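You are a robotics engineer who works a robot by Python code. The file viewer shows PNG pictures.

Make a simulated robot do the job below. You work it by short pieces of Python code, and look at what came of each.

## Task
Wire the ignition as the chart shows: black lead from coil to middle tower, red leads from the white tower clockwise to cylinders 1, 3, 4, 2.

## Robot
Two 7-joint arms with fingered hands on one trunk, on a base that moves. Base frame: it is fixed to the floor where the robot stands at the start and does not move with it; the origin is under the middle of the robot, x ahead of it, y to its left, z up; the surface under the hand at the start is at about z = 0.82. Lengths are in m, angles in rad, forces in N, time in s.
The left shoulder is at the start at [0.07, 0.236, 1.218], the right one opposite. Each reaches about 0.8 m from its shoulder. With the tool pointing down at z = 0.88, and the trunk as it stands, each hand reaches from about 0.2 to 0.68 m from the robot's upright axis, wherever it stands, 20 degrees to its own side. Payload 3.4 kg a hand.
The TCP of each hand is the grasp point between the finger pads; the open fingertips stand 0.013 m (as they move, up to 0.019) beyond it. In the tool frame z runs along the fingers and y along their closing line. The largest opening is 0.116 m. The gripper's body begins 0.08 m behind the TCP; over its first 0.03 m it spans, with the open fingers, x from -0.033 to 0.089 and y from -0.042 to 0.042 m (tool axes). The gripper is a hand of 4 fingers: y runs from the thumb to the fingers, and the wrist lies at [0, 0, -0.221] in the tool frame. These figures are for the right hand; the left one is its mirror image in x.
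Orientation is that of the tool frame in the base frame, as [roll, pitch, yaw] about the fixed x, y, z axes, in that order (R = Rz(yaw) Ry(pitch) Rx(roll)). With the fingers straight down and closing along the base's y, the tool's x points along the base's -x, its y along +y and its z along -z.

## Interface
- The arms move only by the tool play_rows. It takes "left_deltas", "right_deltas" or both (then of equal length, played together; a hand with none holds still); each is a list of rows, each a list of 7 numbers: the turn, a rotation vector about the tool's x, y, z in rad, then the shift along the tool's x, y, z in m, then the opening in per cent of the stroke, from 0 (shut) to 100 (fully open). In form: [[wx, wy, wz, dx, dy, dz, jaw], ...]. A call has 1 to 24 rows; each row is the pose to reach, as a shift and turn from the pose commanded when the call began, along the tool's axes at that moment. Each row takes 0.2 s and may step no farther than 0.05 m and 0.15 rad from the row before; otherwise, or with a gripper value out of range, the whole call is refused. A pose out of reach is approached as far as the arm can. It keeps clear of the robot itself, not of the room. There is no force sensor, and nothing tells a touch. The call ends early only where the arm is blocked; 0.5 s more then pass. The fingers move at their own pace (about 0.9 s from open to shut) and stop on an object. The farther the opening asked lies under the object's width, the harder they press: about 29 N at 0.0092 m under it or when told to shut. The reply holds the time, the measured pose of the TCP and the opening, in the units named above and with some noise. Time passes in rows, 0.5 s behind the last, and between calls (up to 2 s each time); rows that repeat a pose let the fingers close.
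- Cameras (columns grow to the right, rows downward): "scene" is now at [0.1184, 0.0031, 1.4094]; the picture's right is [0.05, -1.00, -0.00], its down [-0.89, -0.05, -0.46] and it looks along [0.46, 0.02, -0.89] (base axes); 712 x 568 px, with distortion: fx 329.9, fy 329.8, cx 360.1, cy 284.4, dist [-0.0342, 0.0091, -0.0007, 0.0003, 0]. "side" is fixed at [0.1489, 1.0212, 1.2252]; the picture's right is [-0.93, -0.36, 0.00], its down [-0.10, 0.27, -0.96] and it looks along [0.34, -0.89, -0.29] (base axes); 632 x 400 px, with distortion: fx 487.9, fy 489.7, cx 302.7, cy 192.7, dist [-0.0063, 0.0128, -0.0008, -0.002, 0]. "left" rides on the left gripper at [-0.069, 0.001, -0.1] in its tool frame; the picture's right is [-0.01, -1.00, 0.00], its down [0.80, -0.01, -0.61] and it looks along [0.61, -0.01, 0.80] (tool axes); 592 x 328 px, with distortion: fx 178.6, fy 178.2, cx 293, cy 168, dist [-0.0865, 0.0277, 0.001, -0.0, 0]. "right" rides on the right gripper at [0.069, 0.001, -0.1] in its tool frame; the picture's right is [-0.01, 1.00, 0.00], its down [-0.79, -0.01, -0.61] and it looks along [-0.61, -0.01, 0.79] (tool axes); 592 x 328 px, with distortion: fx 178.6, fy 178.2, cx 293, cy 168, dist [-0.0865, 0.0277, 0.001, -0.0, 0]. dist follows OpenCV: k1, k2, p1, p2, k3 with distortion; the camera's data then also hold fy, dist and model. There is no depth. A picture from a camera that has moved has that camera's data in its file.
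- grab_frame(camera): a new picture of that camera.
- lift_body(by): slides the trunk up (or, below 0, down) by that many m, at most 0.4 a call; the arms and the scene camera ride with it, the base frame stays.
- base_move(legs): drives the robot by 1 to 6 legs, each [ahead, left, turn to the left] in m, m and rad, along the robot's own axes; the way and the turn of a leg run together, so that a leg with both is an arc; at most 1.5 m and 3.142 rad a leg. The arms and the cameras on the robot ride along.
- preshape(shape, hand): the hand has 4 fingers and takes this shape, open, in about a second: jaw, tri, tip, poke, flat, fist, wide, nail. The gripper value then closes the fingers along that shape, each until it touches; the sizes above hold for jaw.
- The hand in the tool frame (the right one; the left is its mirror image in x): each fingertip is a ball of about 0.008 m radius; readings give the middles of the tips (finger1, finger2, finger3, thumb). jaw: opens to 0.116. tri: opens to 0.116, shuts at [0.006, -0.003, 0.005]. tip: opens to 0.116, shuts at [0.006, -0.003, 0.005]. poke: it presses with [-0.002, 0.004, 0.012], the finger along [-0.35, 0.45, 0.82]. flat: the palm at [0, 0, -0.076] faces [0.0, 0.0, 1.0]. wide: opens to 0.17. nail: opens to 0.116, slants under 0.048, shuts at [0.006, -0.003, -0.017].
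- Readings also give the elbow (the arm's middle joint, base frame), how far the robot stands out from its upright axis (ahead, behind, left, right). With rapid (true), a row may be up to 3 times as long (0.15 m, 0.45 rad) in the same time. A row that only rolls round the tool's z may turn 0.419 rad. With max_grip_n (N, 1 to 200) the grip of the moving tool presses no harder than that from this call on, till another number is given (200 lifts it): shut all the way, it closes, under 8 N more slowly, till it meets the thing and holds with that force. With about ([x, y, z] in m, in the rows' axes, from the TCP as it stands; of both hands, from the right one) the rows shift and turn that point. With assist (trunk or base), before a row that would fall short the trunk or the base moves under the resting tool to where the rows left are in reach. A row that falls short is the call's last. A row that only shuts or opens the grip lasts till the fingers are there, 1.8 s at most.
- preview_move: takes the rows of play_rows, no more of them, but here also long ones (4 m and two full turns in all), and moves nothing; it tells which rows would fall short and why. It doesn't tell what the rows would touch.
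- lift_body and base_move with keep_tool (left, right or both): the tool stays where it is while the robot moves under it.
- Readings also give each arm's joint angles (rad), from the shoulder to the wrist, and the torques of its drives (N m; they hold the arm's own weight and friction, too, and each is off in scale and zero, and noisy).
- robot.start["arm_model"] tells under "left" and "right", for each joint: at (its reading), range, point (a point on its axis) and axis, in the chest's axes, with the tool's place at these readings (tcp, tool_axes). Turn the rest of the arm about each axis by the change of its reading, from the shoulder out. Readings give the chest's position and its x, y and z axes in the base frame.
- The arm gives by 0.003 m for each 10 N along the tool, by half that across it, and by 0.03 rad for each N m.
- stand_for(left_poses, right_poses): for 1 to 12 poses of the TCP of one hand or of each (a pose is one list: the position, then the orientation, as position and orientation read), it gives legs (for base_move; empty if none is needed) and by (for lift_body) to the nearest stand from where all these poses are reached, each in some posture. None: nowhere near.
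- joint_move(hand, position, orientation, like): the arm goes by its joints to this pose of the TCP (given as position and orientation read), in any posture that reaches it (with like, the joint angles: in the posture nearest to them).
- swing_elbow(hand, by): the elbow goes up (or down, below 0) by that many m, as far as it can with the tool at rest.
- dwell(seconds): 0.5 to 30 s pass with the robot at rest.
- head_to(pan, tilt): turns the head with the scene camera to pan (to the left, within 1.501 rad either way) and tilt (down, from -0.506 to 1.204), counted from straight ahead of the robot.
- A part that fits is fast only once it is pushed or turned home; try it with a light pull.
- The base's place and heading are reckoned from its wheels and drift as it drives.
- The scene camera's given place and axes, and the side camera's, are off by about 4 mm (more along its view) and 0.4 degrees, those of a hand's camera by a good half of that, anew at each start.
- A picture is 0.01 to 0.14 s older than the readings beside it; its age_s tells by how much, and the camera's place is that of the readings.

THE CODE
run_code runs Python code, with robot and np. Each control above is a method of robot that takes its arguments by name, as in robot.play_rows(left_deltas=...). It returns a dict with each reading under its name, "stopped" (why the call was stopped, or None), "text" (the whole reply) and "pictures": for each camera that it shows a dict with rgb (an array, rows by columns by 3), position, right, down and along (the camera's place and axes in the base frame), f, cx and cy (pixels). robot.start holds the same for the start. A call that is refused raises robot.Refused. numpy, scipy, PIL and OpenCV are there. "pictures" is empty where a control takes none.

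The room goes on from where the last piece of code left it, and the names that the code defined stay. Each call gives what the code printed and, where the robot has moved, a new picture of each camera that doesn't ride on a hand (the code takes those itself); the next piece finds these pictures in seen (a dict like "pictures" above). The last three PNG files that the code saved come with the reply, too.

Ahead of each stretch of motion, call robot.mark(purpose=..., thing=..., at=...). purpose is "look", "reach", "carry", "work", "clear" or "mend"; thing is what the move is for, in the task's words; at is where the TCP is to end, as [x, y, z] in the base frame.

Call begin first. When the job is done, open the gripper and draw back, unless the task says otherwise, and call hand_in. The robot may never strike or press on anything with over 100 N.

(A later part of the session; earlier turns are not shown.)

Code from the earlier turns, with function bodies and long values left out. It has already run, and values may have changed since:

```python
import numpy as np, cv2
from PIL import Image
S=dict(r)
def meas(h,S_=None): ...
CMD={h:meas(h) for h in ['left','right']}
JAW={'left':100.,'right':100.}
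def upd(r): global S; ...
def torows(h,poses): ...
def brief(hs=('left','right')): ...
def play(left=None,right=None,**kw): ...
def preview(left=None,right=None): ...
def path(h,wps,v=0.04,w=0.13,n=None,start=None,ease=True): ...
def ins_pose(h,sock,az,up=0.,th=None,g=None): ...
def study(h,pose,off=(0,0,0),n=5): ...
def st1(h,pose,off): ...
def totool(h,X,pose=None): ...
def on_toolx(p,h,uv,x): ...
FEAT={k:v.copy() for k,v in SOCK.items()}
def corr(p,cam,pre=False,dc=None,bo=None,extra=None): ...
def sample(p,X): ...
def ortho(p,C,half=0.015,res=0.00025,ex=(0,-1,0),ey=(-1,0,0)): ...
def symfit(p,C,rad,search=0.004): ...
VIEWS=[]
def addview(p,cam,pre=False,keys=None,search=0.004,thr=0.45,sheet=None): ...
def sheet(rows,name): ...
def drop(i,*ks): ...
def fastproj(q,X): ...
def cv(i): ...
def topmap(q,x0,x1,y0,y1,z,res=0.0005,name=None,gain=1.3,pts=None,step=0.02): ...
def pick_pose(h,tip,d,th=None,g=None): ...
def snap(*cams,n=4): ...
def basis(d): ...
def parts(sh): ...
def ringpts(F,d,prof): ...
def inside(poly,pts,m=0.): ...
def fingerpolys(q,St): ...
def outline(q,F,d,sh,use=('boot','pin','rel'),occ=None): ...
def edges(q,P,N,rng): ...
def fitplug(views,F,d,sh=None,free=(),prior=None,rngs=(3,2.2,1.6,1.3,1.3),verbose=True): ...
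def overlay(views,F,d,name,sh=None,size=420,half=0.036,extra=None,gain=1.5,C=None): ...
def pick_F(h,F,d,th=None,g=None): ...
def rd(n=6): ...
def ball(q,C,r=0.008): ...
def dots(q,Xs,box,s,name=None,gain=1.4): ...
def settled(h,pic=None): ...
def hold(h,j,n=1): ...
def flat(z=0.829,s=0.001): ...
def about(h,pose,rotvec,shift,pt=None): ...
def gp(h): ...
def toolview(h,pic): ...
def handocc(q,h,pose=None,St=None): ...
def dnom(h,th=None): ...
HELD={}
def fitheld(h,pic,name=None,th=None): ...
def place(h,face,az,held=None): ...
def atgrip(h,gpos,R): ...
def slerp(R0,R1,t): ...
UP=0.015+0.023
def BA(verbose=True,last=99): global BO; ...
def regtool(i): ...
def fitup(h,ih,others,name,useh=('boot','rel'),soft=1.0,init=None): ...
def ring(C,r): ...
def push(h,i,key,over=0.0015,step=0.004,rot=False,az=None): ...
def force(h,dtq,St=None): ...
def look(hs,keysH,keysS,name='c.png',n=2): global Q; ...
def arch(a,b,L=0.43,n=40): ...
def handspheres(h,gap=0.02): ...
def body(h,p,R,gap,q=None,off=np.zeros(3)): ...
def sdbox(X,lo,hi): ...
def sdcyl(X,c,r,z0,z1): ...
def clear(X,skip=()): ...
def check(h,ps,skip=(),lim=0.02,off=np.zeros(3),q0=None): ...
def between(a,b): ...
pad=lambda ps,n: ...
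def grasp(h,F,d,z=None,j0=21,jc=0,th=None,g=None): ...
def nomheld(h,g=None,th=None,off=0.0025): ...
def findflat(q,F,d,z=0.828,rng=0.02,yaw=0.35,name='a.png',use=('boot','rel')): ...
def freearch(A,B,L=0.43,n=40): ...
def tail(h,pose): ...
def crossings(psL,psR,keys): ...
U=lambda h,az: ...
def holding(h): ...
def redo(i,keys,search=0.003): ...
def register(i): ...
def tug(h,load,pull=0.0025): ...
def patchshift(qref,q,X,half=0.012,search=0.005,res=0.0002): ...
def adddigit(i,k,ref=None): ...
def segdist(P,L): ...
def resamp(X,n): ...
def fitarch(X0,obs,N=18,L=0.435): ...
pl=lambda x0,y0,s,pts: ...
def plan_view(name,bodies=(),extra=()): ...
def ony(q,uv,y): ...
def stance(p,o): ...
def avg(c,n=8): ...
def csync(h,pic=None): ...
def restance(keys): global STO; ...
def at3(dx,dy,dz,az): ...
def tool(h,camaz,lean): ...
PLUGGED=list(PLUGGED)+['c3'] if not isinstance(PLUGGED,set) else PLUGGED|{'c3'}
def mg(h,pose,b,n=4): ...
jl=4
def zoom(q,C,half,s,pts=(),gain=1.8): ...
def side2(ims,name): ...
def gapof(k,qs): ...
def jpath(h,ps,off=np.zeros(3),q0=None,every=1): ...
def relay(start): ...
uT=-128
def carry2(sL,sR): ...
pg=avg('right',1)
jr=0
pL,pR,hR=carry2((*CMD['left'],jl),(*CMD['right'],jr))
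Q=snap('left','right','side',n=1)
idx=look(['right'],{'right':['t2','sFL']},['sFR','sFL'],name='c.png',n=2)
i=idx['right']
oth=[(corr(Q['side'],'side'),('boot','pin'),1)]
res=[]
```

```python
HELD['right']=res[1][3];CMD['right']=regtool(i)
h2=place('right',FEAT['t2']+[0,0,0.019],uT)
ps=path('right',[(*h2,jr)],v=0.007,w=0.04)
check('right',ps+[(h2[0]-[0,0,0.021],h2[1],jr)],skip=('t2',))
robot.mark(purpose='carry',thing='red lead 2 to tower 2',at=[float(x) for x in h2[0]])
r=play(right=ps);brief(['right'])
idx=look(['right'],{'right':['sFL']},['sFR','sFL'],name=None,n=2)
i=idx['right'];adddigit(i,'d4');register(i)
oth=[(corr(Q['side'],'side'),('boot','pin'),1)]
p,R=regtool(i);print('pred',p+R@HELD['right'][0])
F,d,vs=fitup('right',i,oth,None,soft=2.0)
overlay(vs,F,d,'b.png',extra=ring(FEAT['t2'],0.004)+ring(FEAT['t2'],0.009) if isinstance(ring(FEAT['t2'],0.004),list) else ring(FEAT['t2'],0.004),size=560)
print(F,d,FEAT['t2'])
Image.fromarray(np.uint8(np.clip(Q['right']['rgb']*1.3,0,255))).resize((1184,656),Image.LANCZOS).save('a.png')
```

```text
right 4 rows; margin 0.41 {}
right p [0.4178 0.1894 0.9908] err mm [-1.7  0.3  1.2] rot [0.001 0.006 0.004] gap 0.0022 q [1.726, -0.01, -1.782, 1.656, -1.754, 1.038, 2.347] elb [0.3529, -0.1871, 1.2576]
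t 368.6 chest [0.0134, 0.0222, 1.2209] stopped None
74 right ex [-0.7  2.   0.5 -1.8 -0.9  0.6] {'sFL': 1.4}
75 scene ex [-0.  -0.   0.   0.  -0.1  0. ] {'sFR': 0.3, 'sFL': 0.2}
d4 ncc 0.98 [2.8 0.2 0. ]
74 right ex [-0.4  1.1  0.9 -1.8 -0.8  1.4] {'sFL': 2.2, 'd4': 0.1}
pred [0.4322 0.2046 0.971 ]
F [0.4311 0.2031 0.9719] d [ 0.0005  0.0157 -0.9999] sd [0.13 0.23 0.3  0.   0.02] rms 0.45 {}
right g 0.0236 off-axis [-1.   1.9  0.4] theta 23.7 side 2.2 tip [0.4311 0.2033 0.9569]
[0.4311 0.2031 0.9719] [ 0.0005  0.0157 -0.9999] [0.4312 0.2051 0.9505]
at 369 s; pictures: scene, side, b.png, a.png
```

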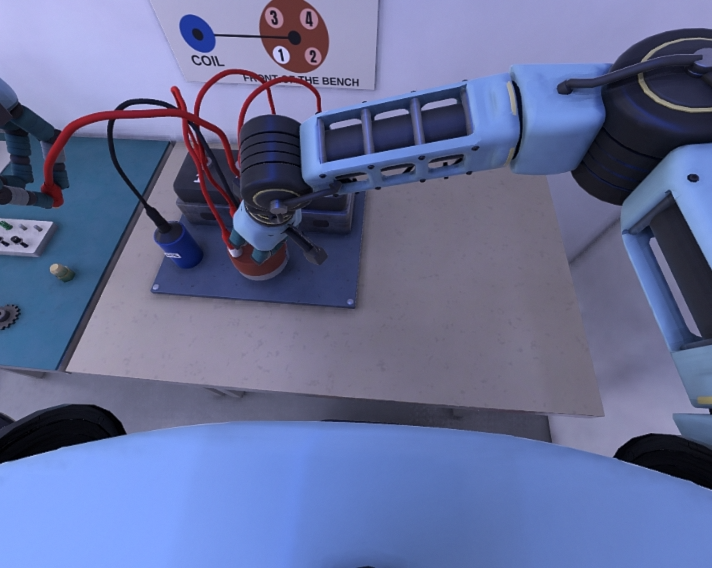

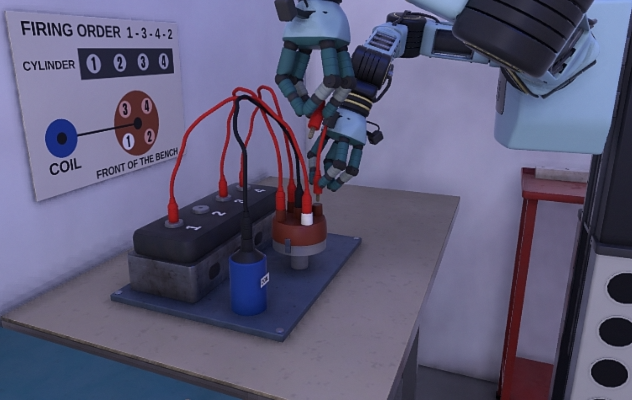

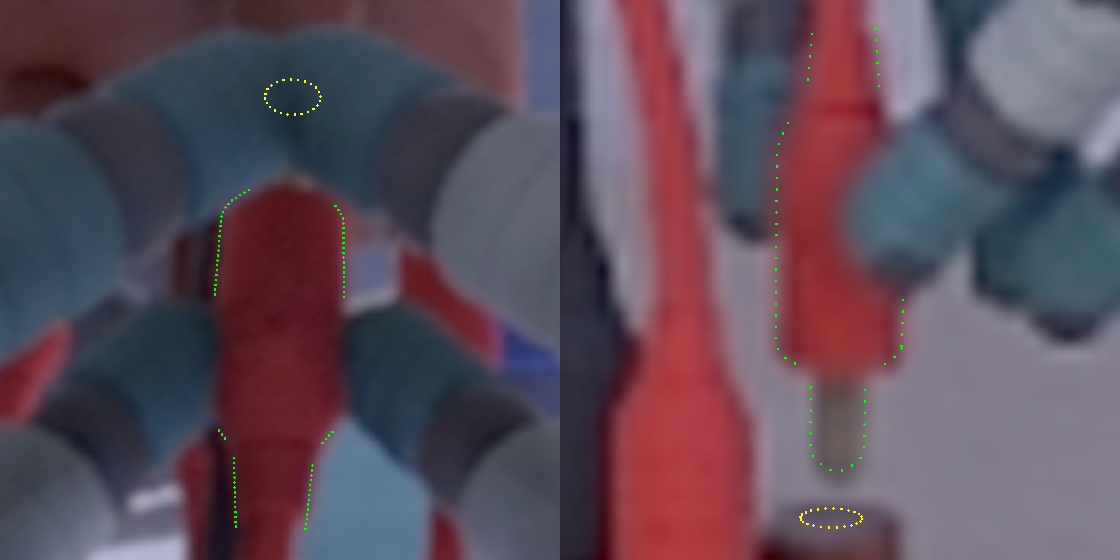

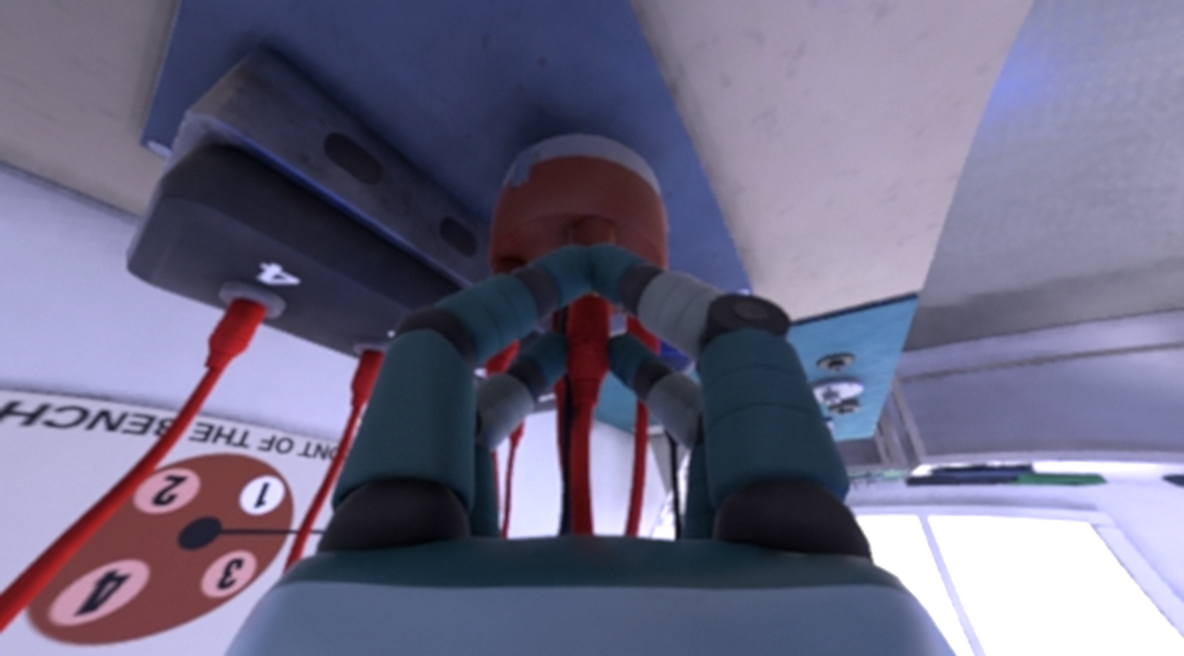

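```python
Hprev=res[1][3]
VIEWS[i]['obs'].pop('sFL',None);register(i)
p,R=regtool(i);print('pred',p+R@Hprev[0]+R@Hprev[1]*0.015)
v=VIEWS[i];ex0=v['ex'].copy();v['ex']=VIEWS[72]['ex'];p,R=regtool(i);print('pred with old ex',p+R@Hprev[0]+R@Hprev[1]*0.015)
v['ex']=(ex0+VIEWS[72]['ex'])/2
F,d,vs=fitup('right',i,oth,None,soft=2.0,init=Hprev)
qh=cv(i);T=FEAT['t2']
side2([zoom(qh,T,40,9,[(ring(T,0.004),'yellow'),(ring(T,0.0095),'cyan'),(ring(T-[0,0,0.018],0.0095),'cyan'),([F+d*s for s in np.arange(0,0.0151,0.001)],'lime')],gain=2.2),zoom(oth[0][0],T+[0,0,0.012],18,20,[(ring(T,0.004),'yellow'),(ring(T,0.0095),'cyan'),([F+d*s for s in np.arange(0,0.0151,0.001)],'lime')])],'a.png')
```

```text
74 right ex [ 0.   1.   0.2 -0.5  0.1 -0.4] {'d4': 0.1}
pred [0.4314 0.2043 0.9562]
pred with old ex [0.4309 0.2038 0.9558]
F [0.4308 0.2037 0.9714] d [ 0.0021  0.0125 -0.9999] sd [0.13 0.22 0.24 0.   0.02] rms 0.36 {}
right g 0.0241 off-axis [ 0.3  1.9 -0.2] theta 23.7 side 2.1 tip [0.4309 0.2039 0.9564]
at 369 s; pictures: a.png
```

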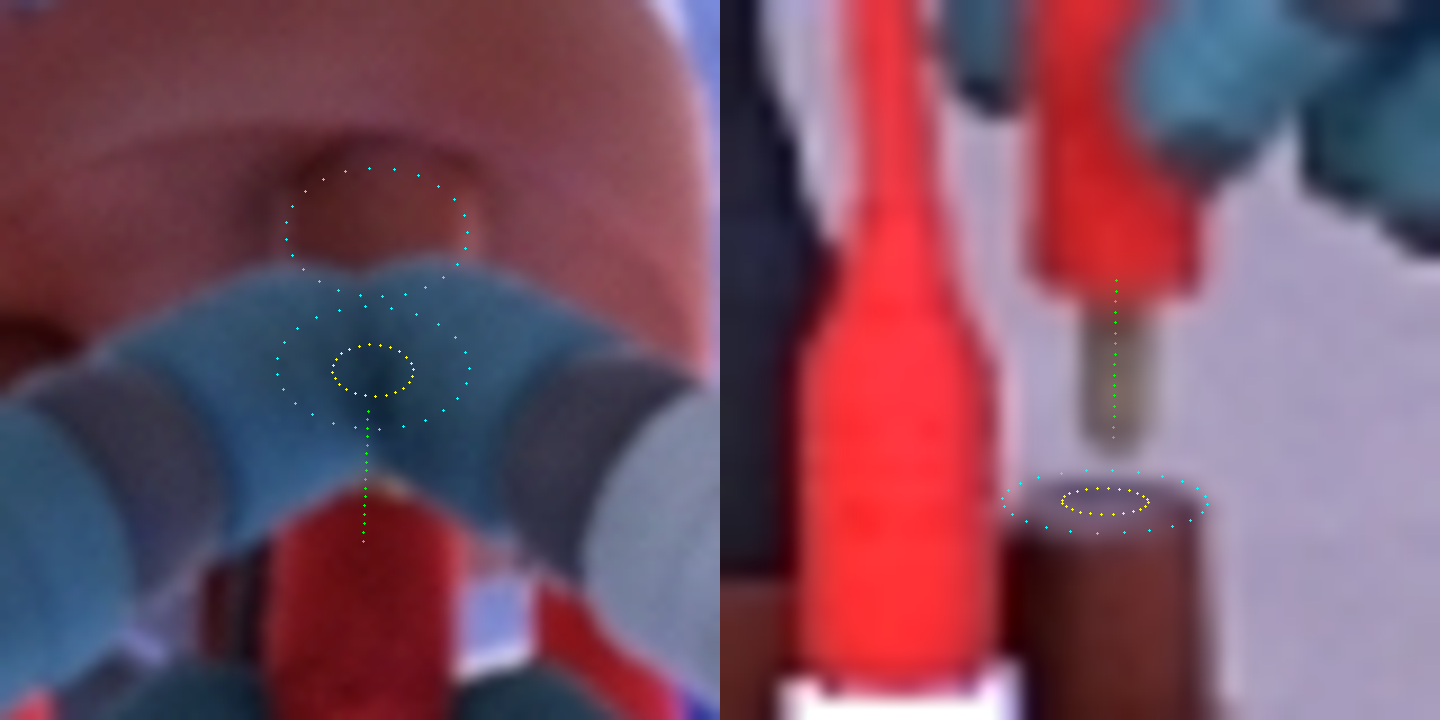

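```python
JAW['right']=0
ps=push('right',i,'t2',over=0.009)
print([np.round(p[0],4) for p in ps])
z0=meas('right')[0][2];tq=np.array(S['right_joint torques'])
robot.mark(purpose='work',thing='press red lead 2 into tower 2',at=[float(x) for x in ps[-1][0]])
r=play(right=ps);brief(['right']);print(S['right_fingertips'])
print('down',(z0-meas('right')[0][2])*1e3,force('right',np.array(S['right_joint torques'])-tq))
Q=snap('right','side',n=2)
qs=corr(Q['side'],'side');T=FEAT['t2']
side2([zoom(qs,FEAT[k]+[0,0,0.012],20,18,[(ring(FEAT[k],0.0083),'lime'),(ring(FEAT[k]+[0,0,0.027],0.0083),'lime')]) for k in('t3','t2')],'a.png')
```

```text
[array([0.4197, 0.1893, 0.9881]), array([0.4197, 0.1893, 0.9866]), array([0.4197, 0.1893, 0.983 ]), array([0.4197, 0.1893, 0.9794]), array([0.4198, 0.1893, 0.9757]), array([0.4198, 0.1893, 0.9721]), array([0.4198, 0.1893, 0.9684]), array([0.4198, 0.1893, 0.9648]), array([0.4198, 0.1894, 0.9611]), array([0.4198, 0.1894, 0.9611])]
right p [0.4181 0.1903 0.9681] err mm [-1.7  0.9  7. ] rot [ 0.013 -0.006 -0.003] gap 0.0024 q [1.686, -0.024, -1.824, 1.648, -1.82, 0.998, 2.381] elb [0.3549, -0.1812, 1.2459]
t 370.8 chest [0.0118, 0.0216, 1.2203] stopped None
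[[0.0191, 0.003, 0.0041], [-0.0192, 0.0114, 0.0047], [-0.0188, -0.0132, 0.0057], [0.0193, -0.0055, 0.0026]]
down 22.700000000000053 (array([ 5.2,  0.3, 12.3]), array([ 0.96,  0.02,  0.02, -1.48,  0.67, -0.15,  0.09]))
at 371 s; pictures: scene, side, a.png
```

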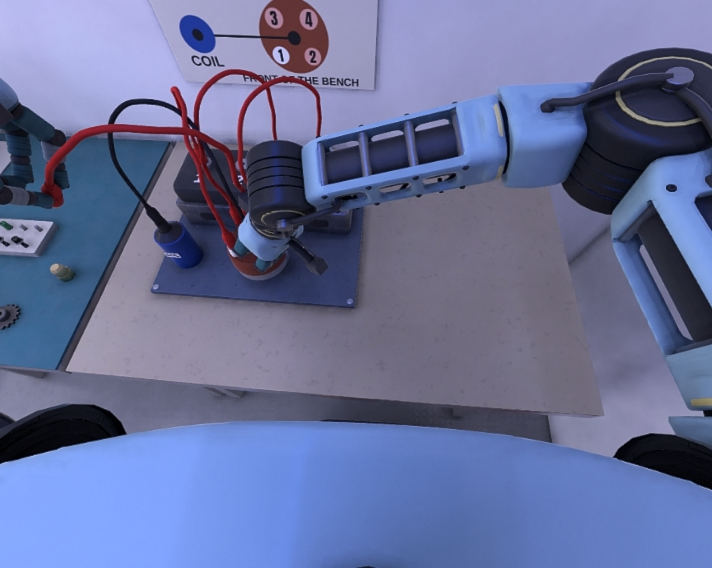

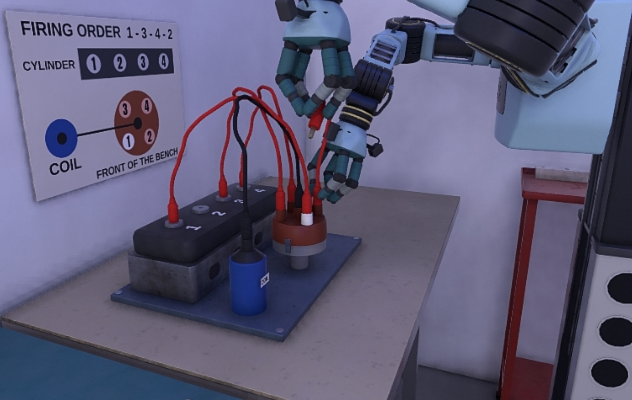

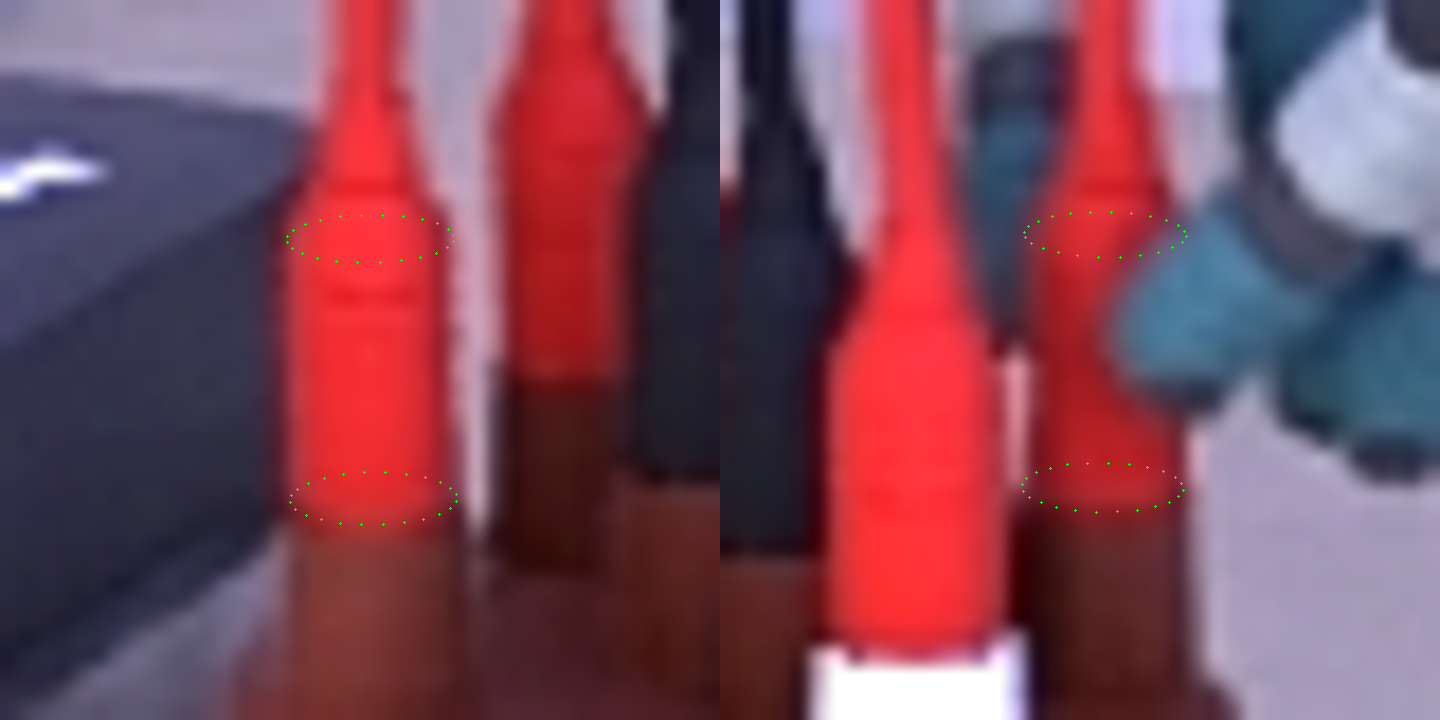

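```python
robot.mark(purpose='work',thing='light pull on red lead 2 at tower 2',at=[float(x) for x in CMD['right'][0]+[0,0,0.0115]])
tug('right',0.0085,pull=0.003);brief(['right'])
Q=snap('side',n=1);qs=corr(Q['side'],'side')
side2([zoom(qs,FEAT[k]+[0,0,0.012],20,14,[(ring(FEAT[k],0.0083),'lime'),(ring(FEAT[k]+[0,0,0.027],0.0083),'lime')]) for k in('t3','t2')],'a.png')
PLUGGED.append('t2')
pR0,RR0=CMD['right'];st=(pR0-[0,0,0.0025],RR0,21);uv_=np.array([np.cos(np.radians(uT)),np.sin(np.radians(uT)),0])
wR=[(st[0]-RR0[:,2]*0.03+uv_*0.015,RR0,21),(*atgrip('right',[0.385,0.08,1.02],tool('right',-120,15)),22),(*atgrip('right',[0.365,-0.12,1.02],tool('right',-100,0)),24)]
psR=[st,st]+path('right',wR,start=st,v=0.04)
pre=atgrip('left',[0.39,0.315,1.218],tool('left',55,-28))
psL=hold('left',jl,4)+path('left',[(*pre,jl)],n=len(psR)-4)
n=max(len(psL),len(psR));a=check('left',pad(psL,n),lim=0.04);b=check('right',pad(psR,n),skip=('t2',));between(a,b)
tp=preview(pad(psL,n),pad(psR,n));print(tp)
```

```text
tug: hand rose 2.0 mm of 11.5 force change [ -4.8  -1.3 -16.6]
right p [0.4179 0.1906 0.9701] err mm [-1.9  1.2 -2.5] rot [0.    0.004 0.   ] gap 0.0024 q [1.691, -0.026, -1.815, 1.644, -1.794, 1.016, 2.365] elb [0.352, -0.18, 1.2446]
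t 371.9 chest [0.0136, 0.0234, 1.2193] stopped None
left 11 rows; margin -0.01 {}
right 11 rows; margin 0.23 {'t4': (0.018, 'finger', 0)}
arms apart [0.16 0.16 0.18 0.2  0.22 0.24 0.26 0.27 0.28 0.3  0.31]
every row is in reach
left fingertips at the last pose, as now bent (base frame): [[0.401, 0.344, 1.241], [0.375, 0.323, 1.22], [0.397, 0.307, 1.22], [0.411, 0.338, 1.24]]
right fingertips at the last pose, as now bent (base frame): [[0.354, -0.156, 1.02], [0.353, -0.117, 1.019], [0.378, -0.122, 1.018], [0.363, -0.158, 1.021]]
at 372 s; pictures: scene, side, a.png
```

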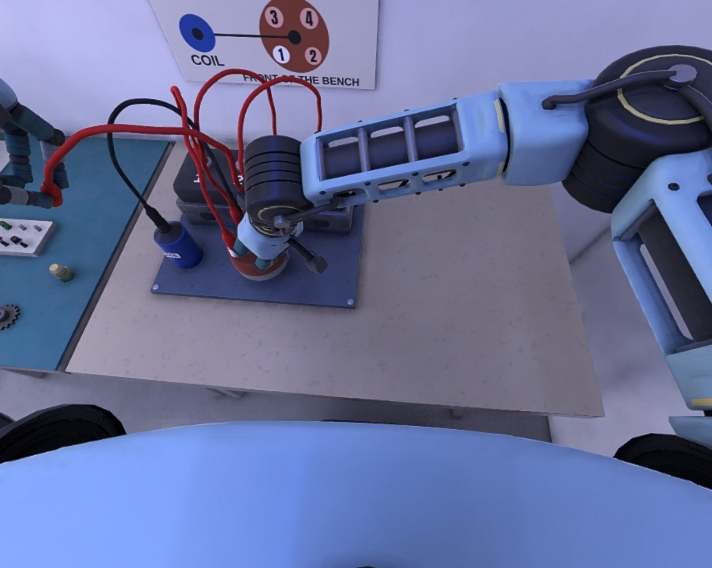

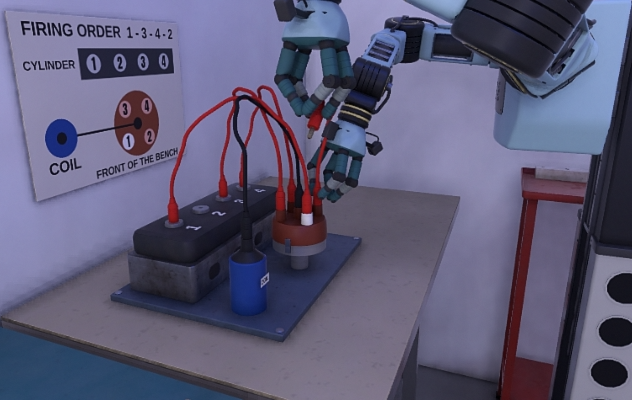

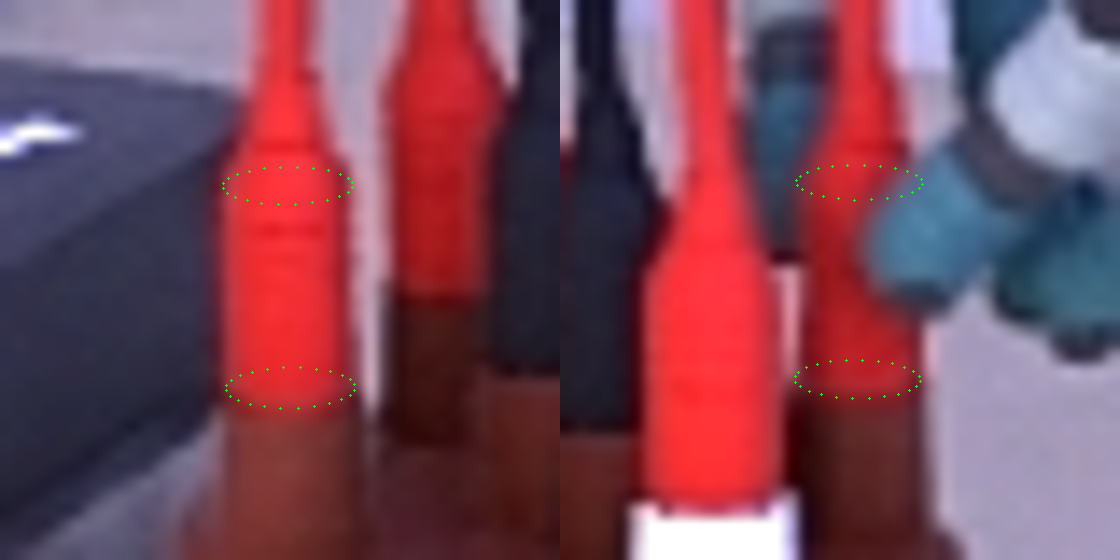

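```python
robot.mark(purpose='clear',thing='red lead 2, plug in tower 2',at=[float(x) for x in psR[-1][0]])
r=play(left=psL,right=psR);brief()
print(holding('left'),S['left_fingertips'])
pg=avg('left',1)
Image.fromarray(np.uint8(np.clip(pg['rgb']*1.1,0,255))).resize((1184,656),Image.LANCZOS).save('b.png')
```

```text
left p [0.3965 0.3276 1.2328] err mm [-1.2  1.   1.4] rot [-0.001 -0.     0.007] gap 0.0104 q [2.567, 1.072, -1.899, 2.124, -1.367, 1.986, 0.293] elb [0.1731, 0.482, 1.3421]
right p [ 0.3623 -0.1377  1.0234] err mm [-0.3  1.1 -1.7] rot [0.001 0.002 0.001] gap 0.028 q [1.902, 0.958, -1.801, 2.293, -1.398, 1.477, 1.482] elb [0.2551, -0.423, 1.2694]
t 375.2 chest [0.0114, 0.0197, 1.2159] stopped None
True [[-0.0194, 0.005, 0.0011], [0.019, 0.0148, 0.0032], [0.0199, -0.0119, 0.0039], [-0.0193, -0.0058, 0.0012]]
at 375 s; pictures: scene, side, b.png
```

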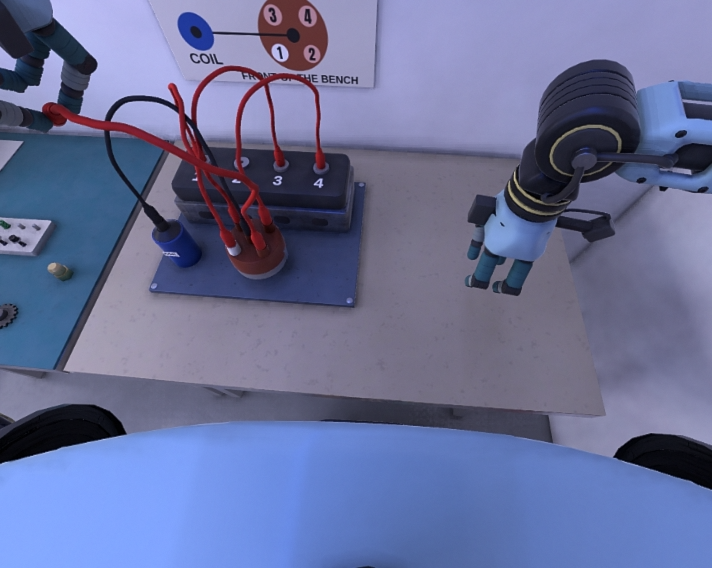

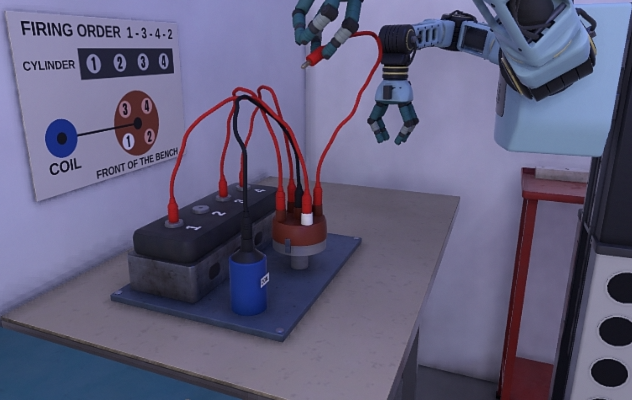

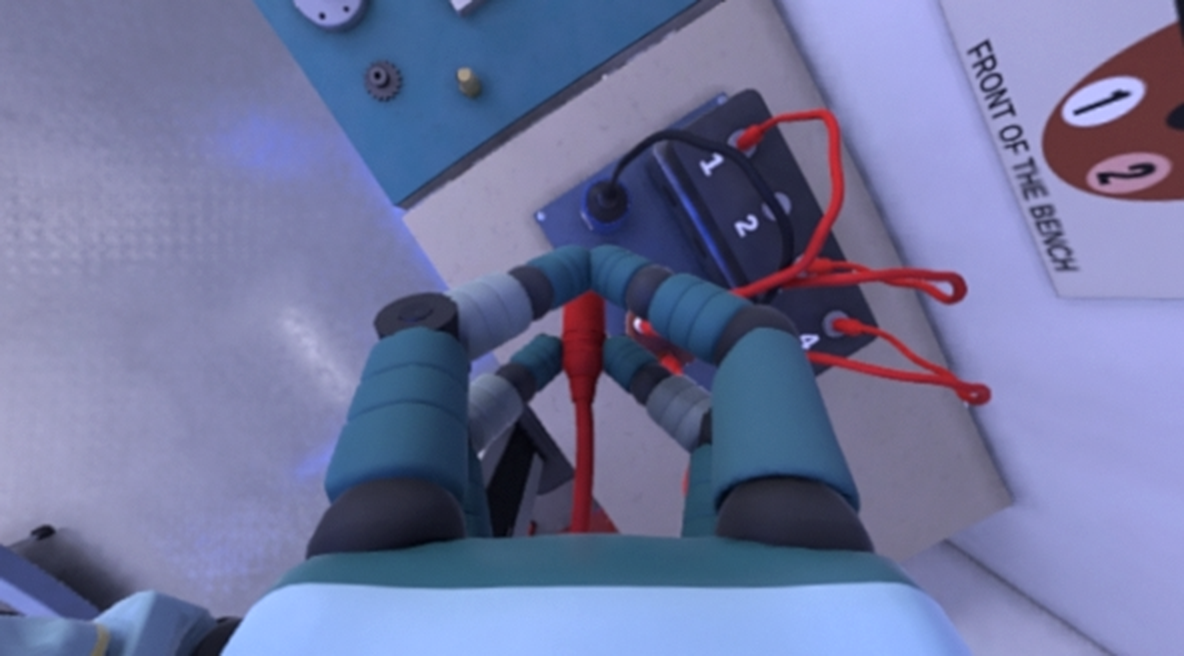

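```python
uC=6
nomheld('left',0.0236,np.radians(29),off=0.001)
hC=place('left',FEAT['c2']+[0,0,UP],uC)
robot.mark(purpose='carry',thing='red lead 2 to cylinder 2',at=[float(x) for x in hC[0]])
r=robot.base_move(legs=[[0.14,0.08,0]]);upd(r);print(S['stopped'],S['robot x, y, heading'])
restance(['c2','sFL','sFR','sBR'])
csync('left');csync('right');brief();print(holding('left'))
Q=snap('left','side','scene',n=1)
ih=len(VIEWS);addview(Q['left'],'left',keys=['sFL'],search=0.003);VIEWS[ih]['obs']={};register(ih)
res=[]
for th in (26,32):
    nomheld('left',0.0236,np.radians(th),off=0.001)
    F,d,vs=fitup('left',ih,[(corr(Q['side'],'side'),('boot','pin'),1),(corr(Q['scene'],'scene'),('boot','pin','rel'),1)],None,soft=2.0);res.append((F,d,vs,HELD['left']))
overlay(vs,F,d,'b.png')
```

```text
None [0.147, 0.1002, 0.005]
stance [-0.9  1.3 -3. ] {'c2': np.float64(0.09), 'sFL': np.float64(0.12), 'sFR': np.float64(0.09), 'sBR': np.float64(0.23)}
left p [0.5339 0.4077 1.2326] err mm [ 0.7 -0.6 -0.1] rot [0.    0.005 0.007] gap 0.0104 q [2.567, 1.072, -1.897, 2.124, -1.365, 1.988, 0.295] elb [0.3066, 0.5622, 1.3446]
right p [ 0.5009 -0.0561  1.0236] err mm [ 1.4  0.7 -0.2] rot [0.003 0.004 0.003] gap 0.028 q [1.902, 0.956, -1.801, 2.292, -1.398, 1.477, 1.482] elb [0.3909, -0.341, 1.2668]
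t 377.1 chest [0.1517, 0.1001, 1.2158] stopped None
True
76 left ex [0. 0. 0. 0. 0. 0.] {}
F [0.5361 0.4148 1.2074] d [ 0.4878  0.7013 -0.5198] sd [0.18 0.25 0.17 0.   0.01] rms 0.84 {}
left g 0.0253 off-axis [-0.  -1.7 -0. ] theta 30.6 side 0.1 tip [0.5434 0.4253 1.1996]
F [0.5361 0.4148 1.2074] d [ 0.4877  0.7013 -0.52  ] sd [0.18 0.25 0.17 0.   0.01] rms 0.84 {}
left g 0.0253 off-axis [-0.  -1.7  0. ] theta 30.6 side 0.1 tip [0.5434 0.4253 1.1996]
at 378 s; pictures: scene, side, b.png
```

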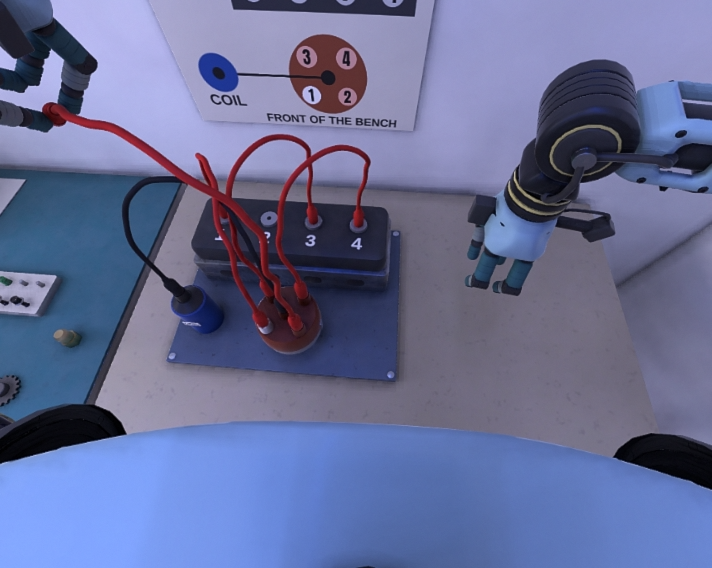

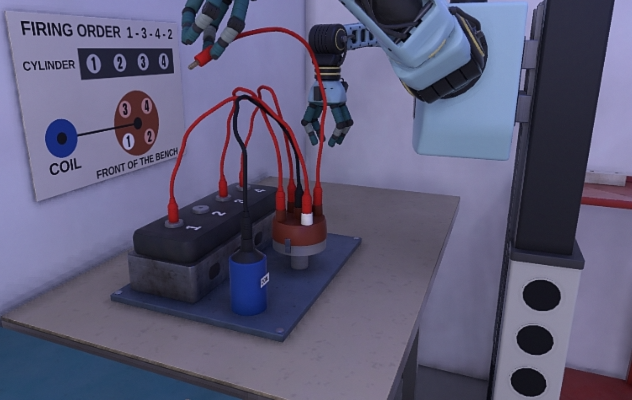

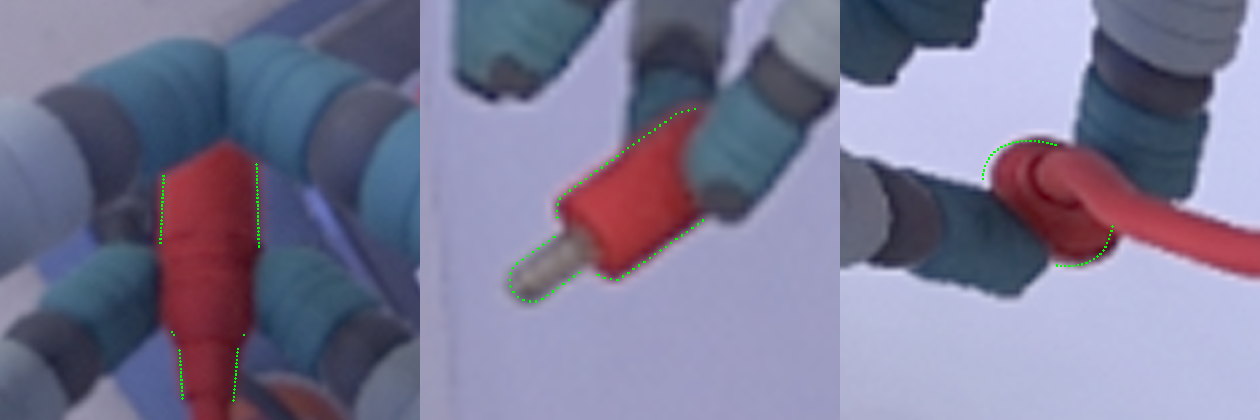

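```python
HELD['left']=res[1][3]
hC=place('left',FEAT['c2']+[0,0,UP+0.002],uC)
wc=[(*atgrip('left',[0.605,0.325,1.20],tool('left',30,-12)),jl),(*atgrip('left',[0.64,0.288,1.11],tool('left',10,14)),jl),(*hC,jl)]
ps=path('left',wc,v=0.028,w=0.12)
ps2=ps+[place('left',FEAT['c2'],uC)+(0,)]
a=check('left',ps2,lim=0.04,skip=('c2',));print('max x',max((X[:,0]+X[:,3]).max() for X in a))
tips=np.array([[*(p+R@(HELD['left'][0]+HELD['left'][1]*0.015)),0.004,0] for p,R,j in ps]);print({k:round(float(v[0]),3) for k,v in clear(tips,('c2',)).items() if v[0]<0.05})
t=preview(ps2);print(t)
if t.startswith('every row') and max((X[:,0]+X[:,3]).max() for X in a)<0.824:
    r=play(left=ps);brief(['left']);print(holding('left'))
    Q=snap('left',n=1)
    Image.fromarray(np.uint8(np.clip(Q['left']['rgb']*1.2,0,255))).resize((1184,656),Image.LANCZOS).save('a.png')
```

```text
left 14 rows; margin 0.06 {'arch1': (0.014, 'finger', 12), 'wall': (0.004, 'wrist', 12), 'archK': (0.01, 'elbow', 13), 'arch3': (0.025, 'finger', 13), 'engine': (0.005, 'finger', 13), 'c1': (0.018, 'finger', 13), 'c3': (0.025, 'finger', 13)}
max x 0.8175394535841335
{'engine': 0.028}
every row is in reach
left fingertips at the last pose, as now bent (base frame): [[0.664, 0.293, 0.952], [0.629, 0.299, 0.969], [0.632, 0.272, 0.969], [0.665, 0.282, 0.951]]
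left p [0.65   0.2868 1.0023] err mm [ 0.4  1.4 -1. ] rot [ 0.    -0.001  0.002] gap 0.0104 q [1.674, 0.389, -1.873, 0.918, -1.031, 1.861, -0.953] elb [0.4787, 0.4142, 1.234]
t 382.1 chest [0.1515, 0.0997, 1.2153] stopped None
True
at 382 s; pictures: scene, side, a.png
```

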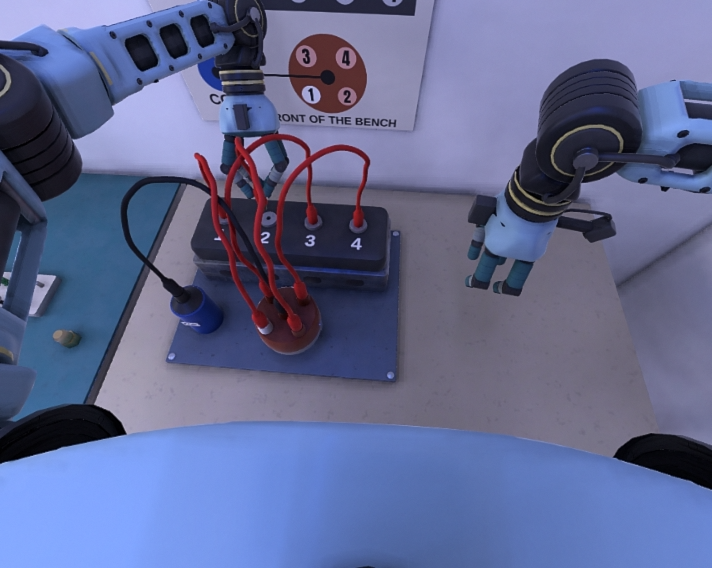

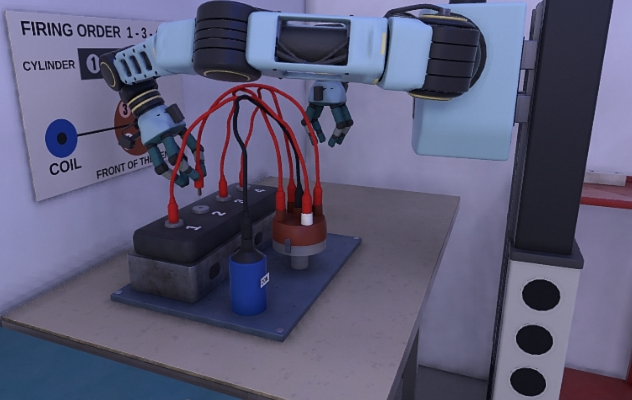

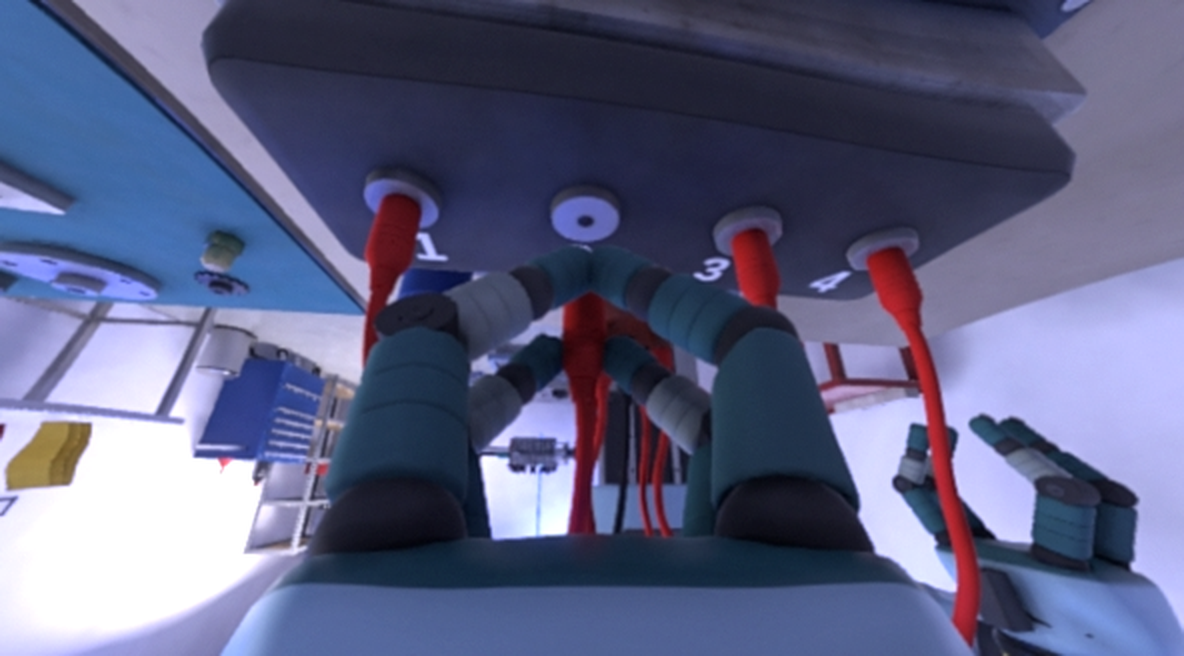

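```python
idx=look(['left'],{'left':['c2']},['c2','sFR','sFL','sBR'],name='c.png',n=2)
i=idx['left']
for k in ('d3','d4'): adddigit(i,k)
register(i)
oth=[(corr(Q['side'],'side'),('boot','pin'),1),(cv(idx['scene']),('pin',),0.5)]
H0=HELD['left'];res=[]
for th in (None,35):
    if th: nomheld('left',0.0245,np.radians(th),off=0.0005)
    F,d,vs=fitup('left',i,oth,None,soft=2.0);res.append((F,d,vs,HELD['left']))
overlay(res[0][2],res[0][0],res[0][1],'b.png',extra=ring(FEAT['c2'],0.004))
```

```text
77 left ex [-1.1 -1.1 -0.3  0.5 -0.4 -0.1] {'c2': 0.1}
78 scene ex [ 0.   0.   0.  -0.1 -0.  -0. ] {'c2': 0.0, 'sFR': 0.3, 'sFL': 0.1, 'sBR': 0.4}
d3 ncc 0.98 [0.4 0.2 0. ]
d4 ncc 0.97 [0.6 0.2 0. ]
77 left ex [-1.  -1.1 -0.3 -0.  -1.2  1.1] {'c2': 0.5, 'd3': 0.5, 'd4': 0.5}
F [0.6312 0.2856 0.984 ] d [-0.0059  0.0033 -1.    ] sd [0.23 0.12 0.36 0.01 0.01] rms 0.56 {}
left g 0.0243 off-axis [ 0.7 -1.5  0.4] theta 30.4 side 0.4 tip [0.6311 0.2856 0.969 ]
F [0.6312 0.2856 0.9838] d [-0.0065  0.0025 -1.    ] sd [0.23 0.12 0.42 0.01 0.01] rms 0.56 {}
left g 0.0244 off-axis [ 0.7 -1.5  0.4] theta 30.4 side 0.4 tip [0.6311 0.2856 0.9688]
at 382 s; pictures: c.png, b.png
```

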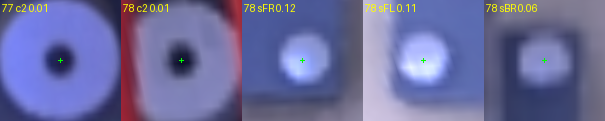

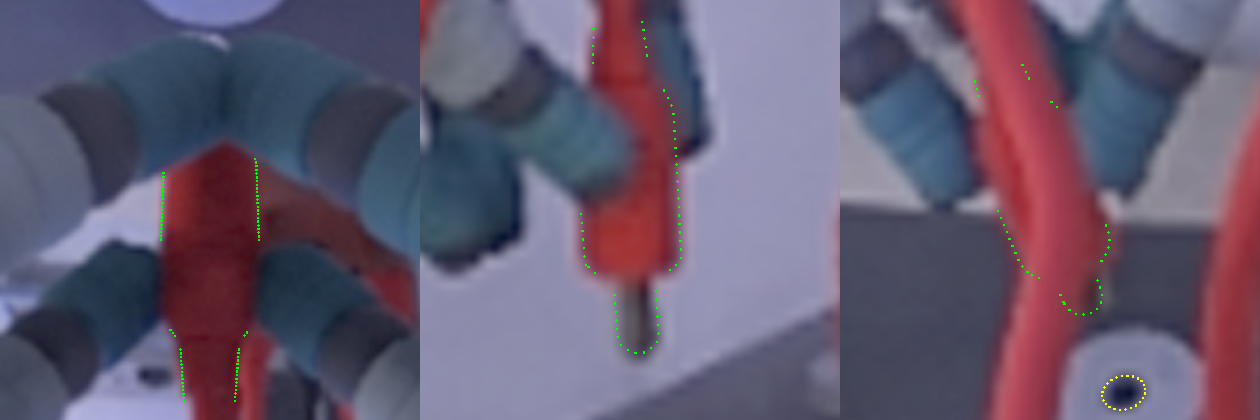

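```python
HELD['left']=res[0][3];CMD['left']=regtool(i);iprev=i
h2=place('left',FEAT['c2']+[0,0,0.019],uC)
ps=path('left',[(*h2,jl)],v=0.008)
robot.mark(purpose='carry',thing='red lead 2 to cylinder 2',at=[float(x) for x in h2[0]])
r=play(left=ps);brief(['left'])
Q=snap('left','side',n=2)
i=len(VIEWS);addview(Q['left'],'left',keys=['sBR'],search=0.003);VIEWS[i]['obs']={};VIEWS[i]['ex']=VIEWS[iprev]['ex']
for k in ('d4','d3'): adddigit(i,k)
print(VIEWS[i]['obs'].keys())
Hprev=HELD['left']
p,R=regtool(i);print('pred with old ex',p+R@(Hprev[0]+Hprev[1]*0.015))
oth=[(corr(Q['side'],'side'),('boot','pin'),1)]
F,d,vs=fitup('left',i,oth,None,soft=2.0)
overlay(vs,F,d,'b.png',extra=ring(FEAT['c2'],0.004),size=560)
print(F,d,FEAT['c2'])
Image.fromarray(np.uint8(np.clip(Q['left']['rgb']*1.2,0,255))).resize((1184,656),Image.LANCZOS).save('a.png')
```

```text
left p [0.6492 0.2852 0.9822] err mm [ 0.5 -0.1  0.8] rot [0.005 0.006 0.01 ] gap 0.0104 q [1.642, 0.372, -1.909, 0.894, -1.025, 1.817, -0.981] elb [0.479, 0.4127, 1.2313]
t 383.2 chest [0.1501, 0.1007, 1.2178] stopped None
d4 ncc 0.96 [2.2 2.  0. ]
d3 ncc 0.31 [ 5. -5.  0.]
dict_keys(['d4'])
pred with old ex [0.6318 0.2852 0.9475]
F [0.6328 0.2851 0.963 ] d [ 0.0161 -0.0066 -0.9998] sd [0.26 0.12 0.31 0.02 0.01] rms 0.53 {}
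left g 0.0238 off-axis [ 1.  -1.7  0.6] theta 31.6 side -0.2 tip [0.633 0.285 0.948]
[0.6328 0.2851 0.963 ] [ 0.0161 -0.0066 -0.9998] [0.6315 0.285  0.9442]
at 383 s; pictures: scene, side, b.png, a.png
```

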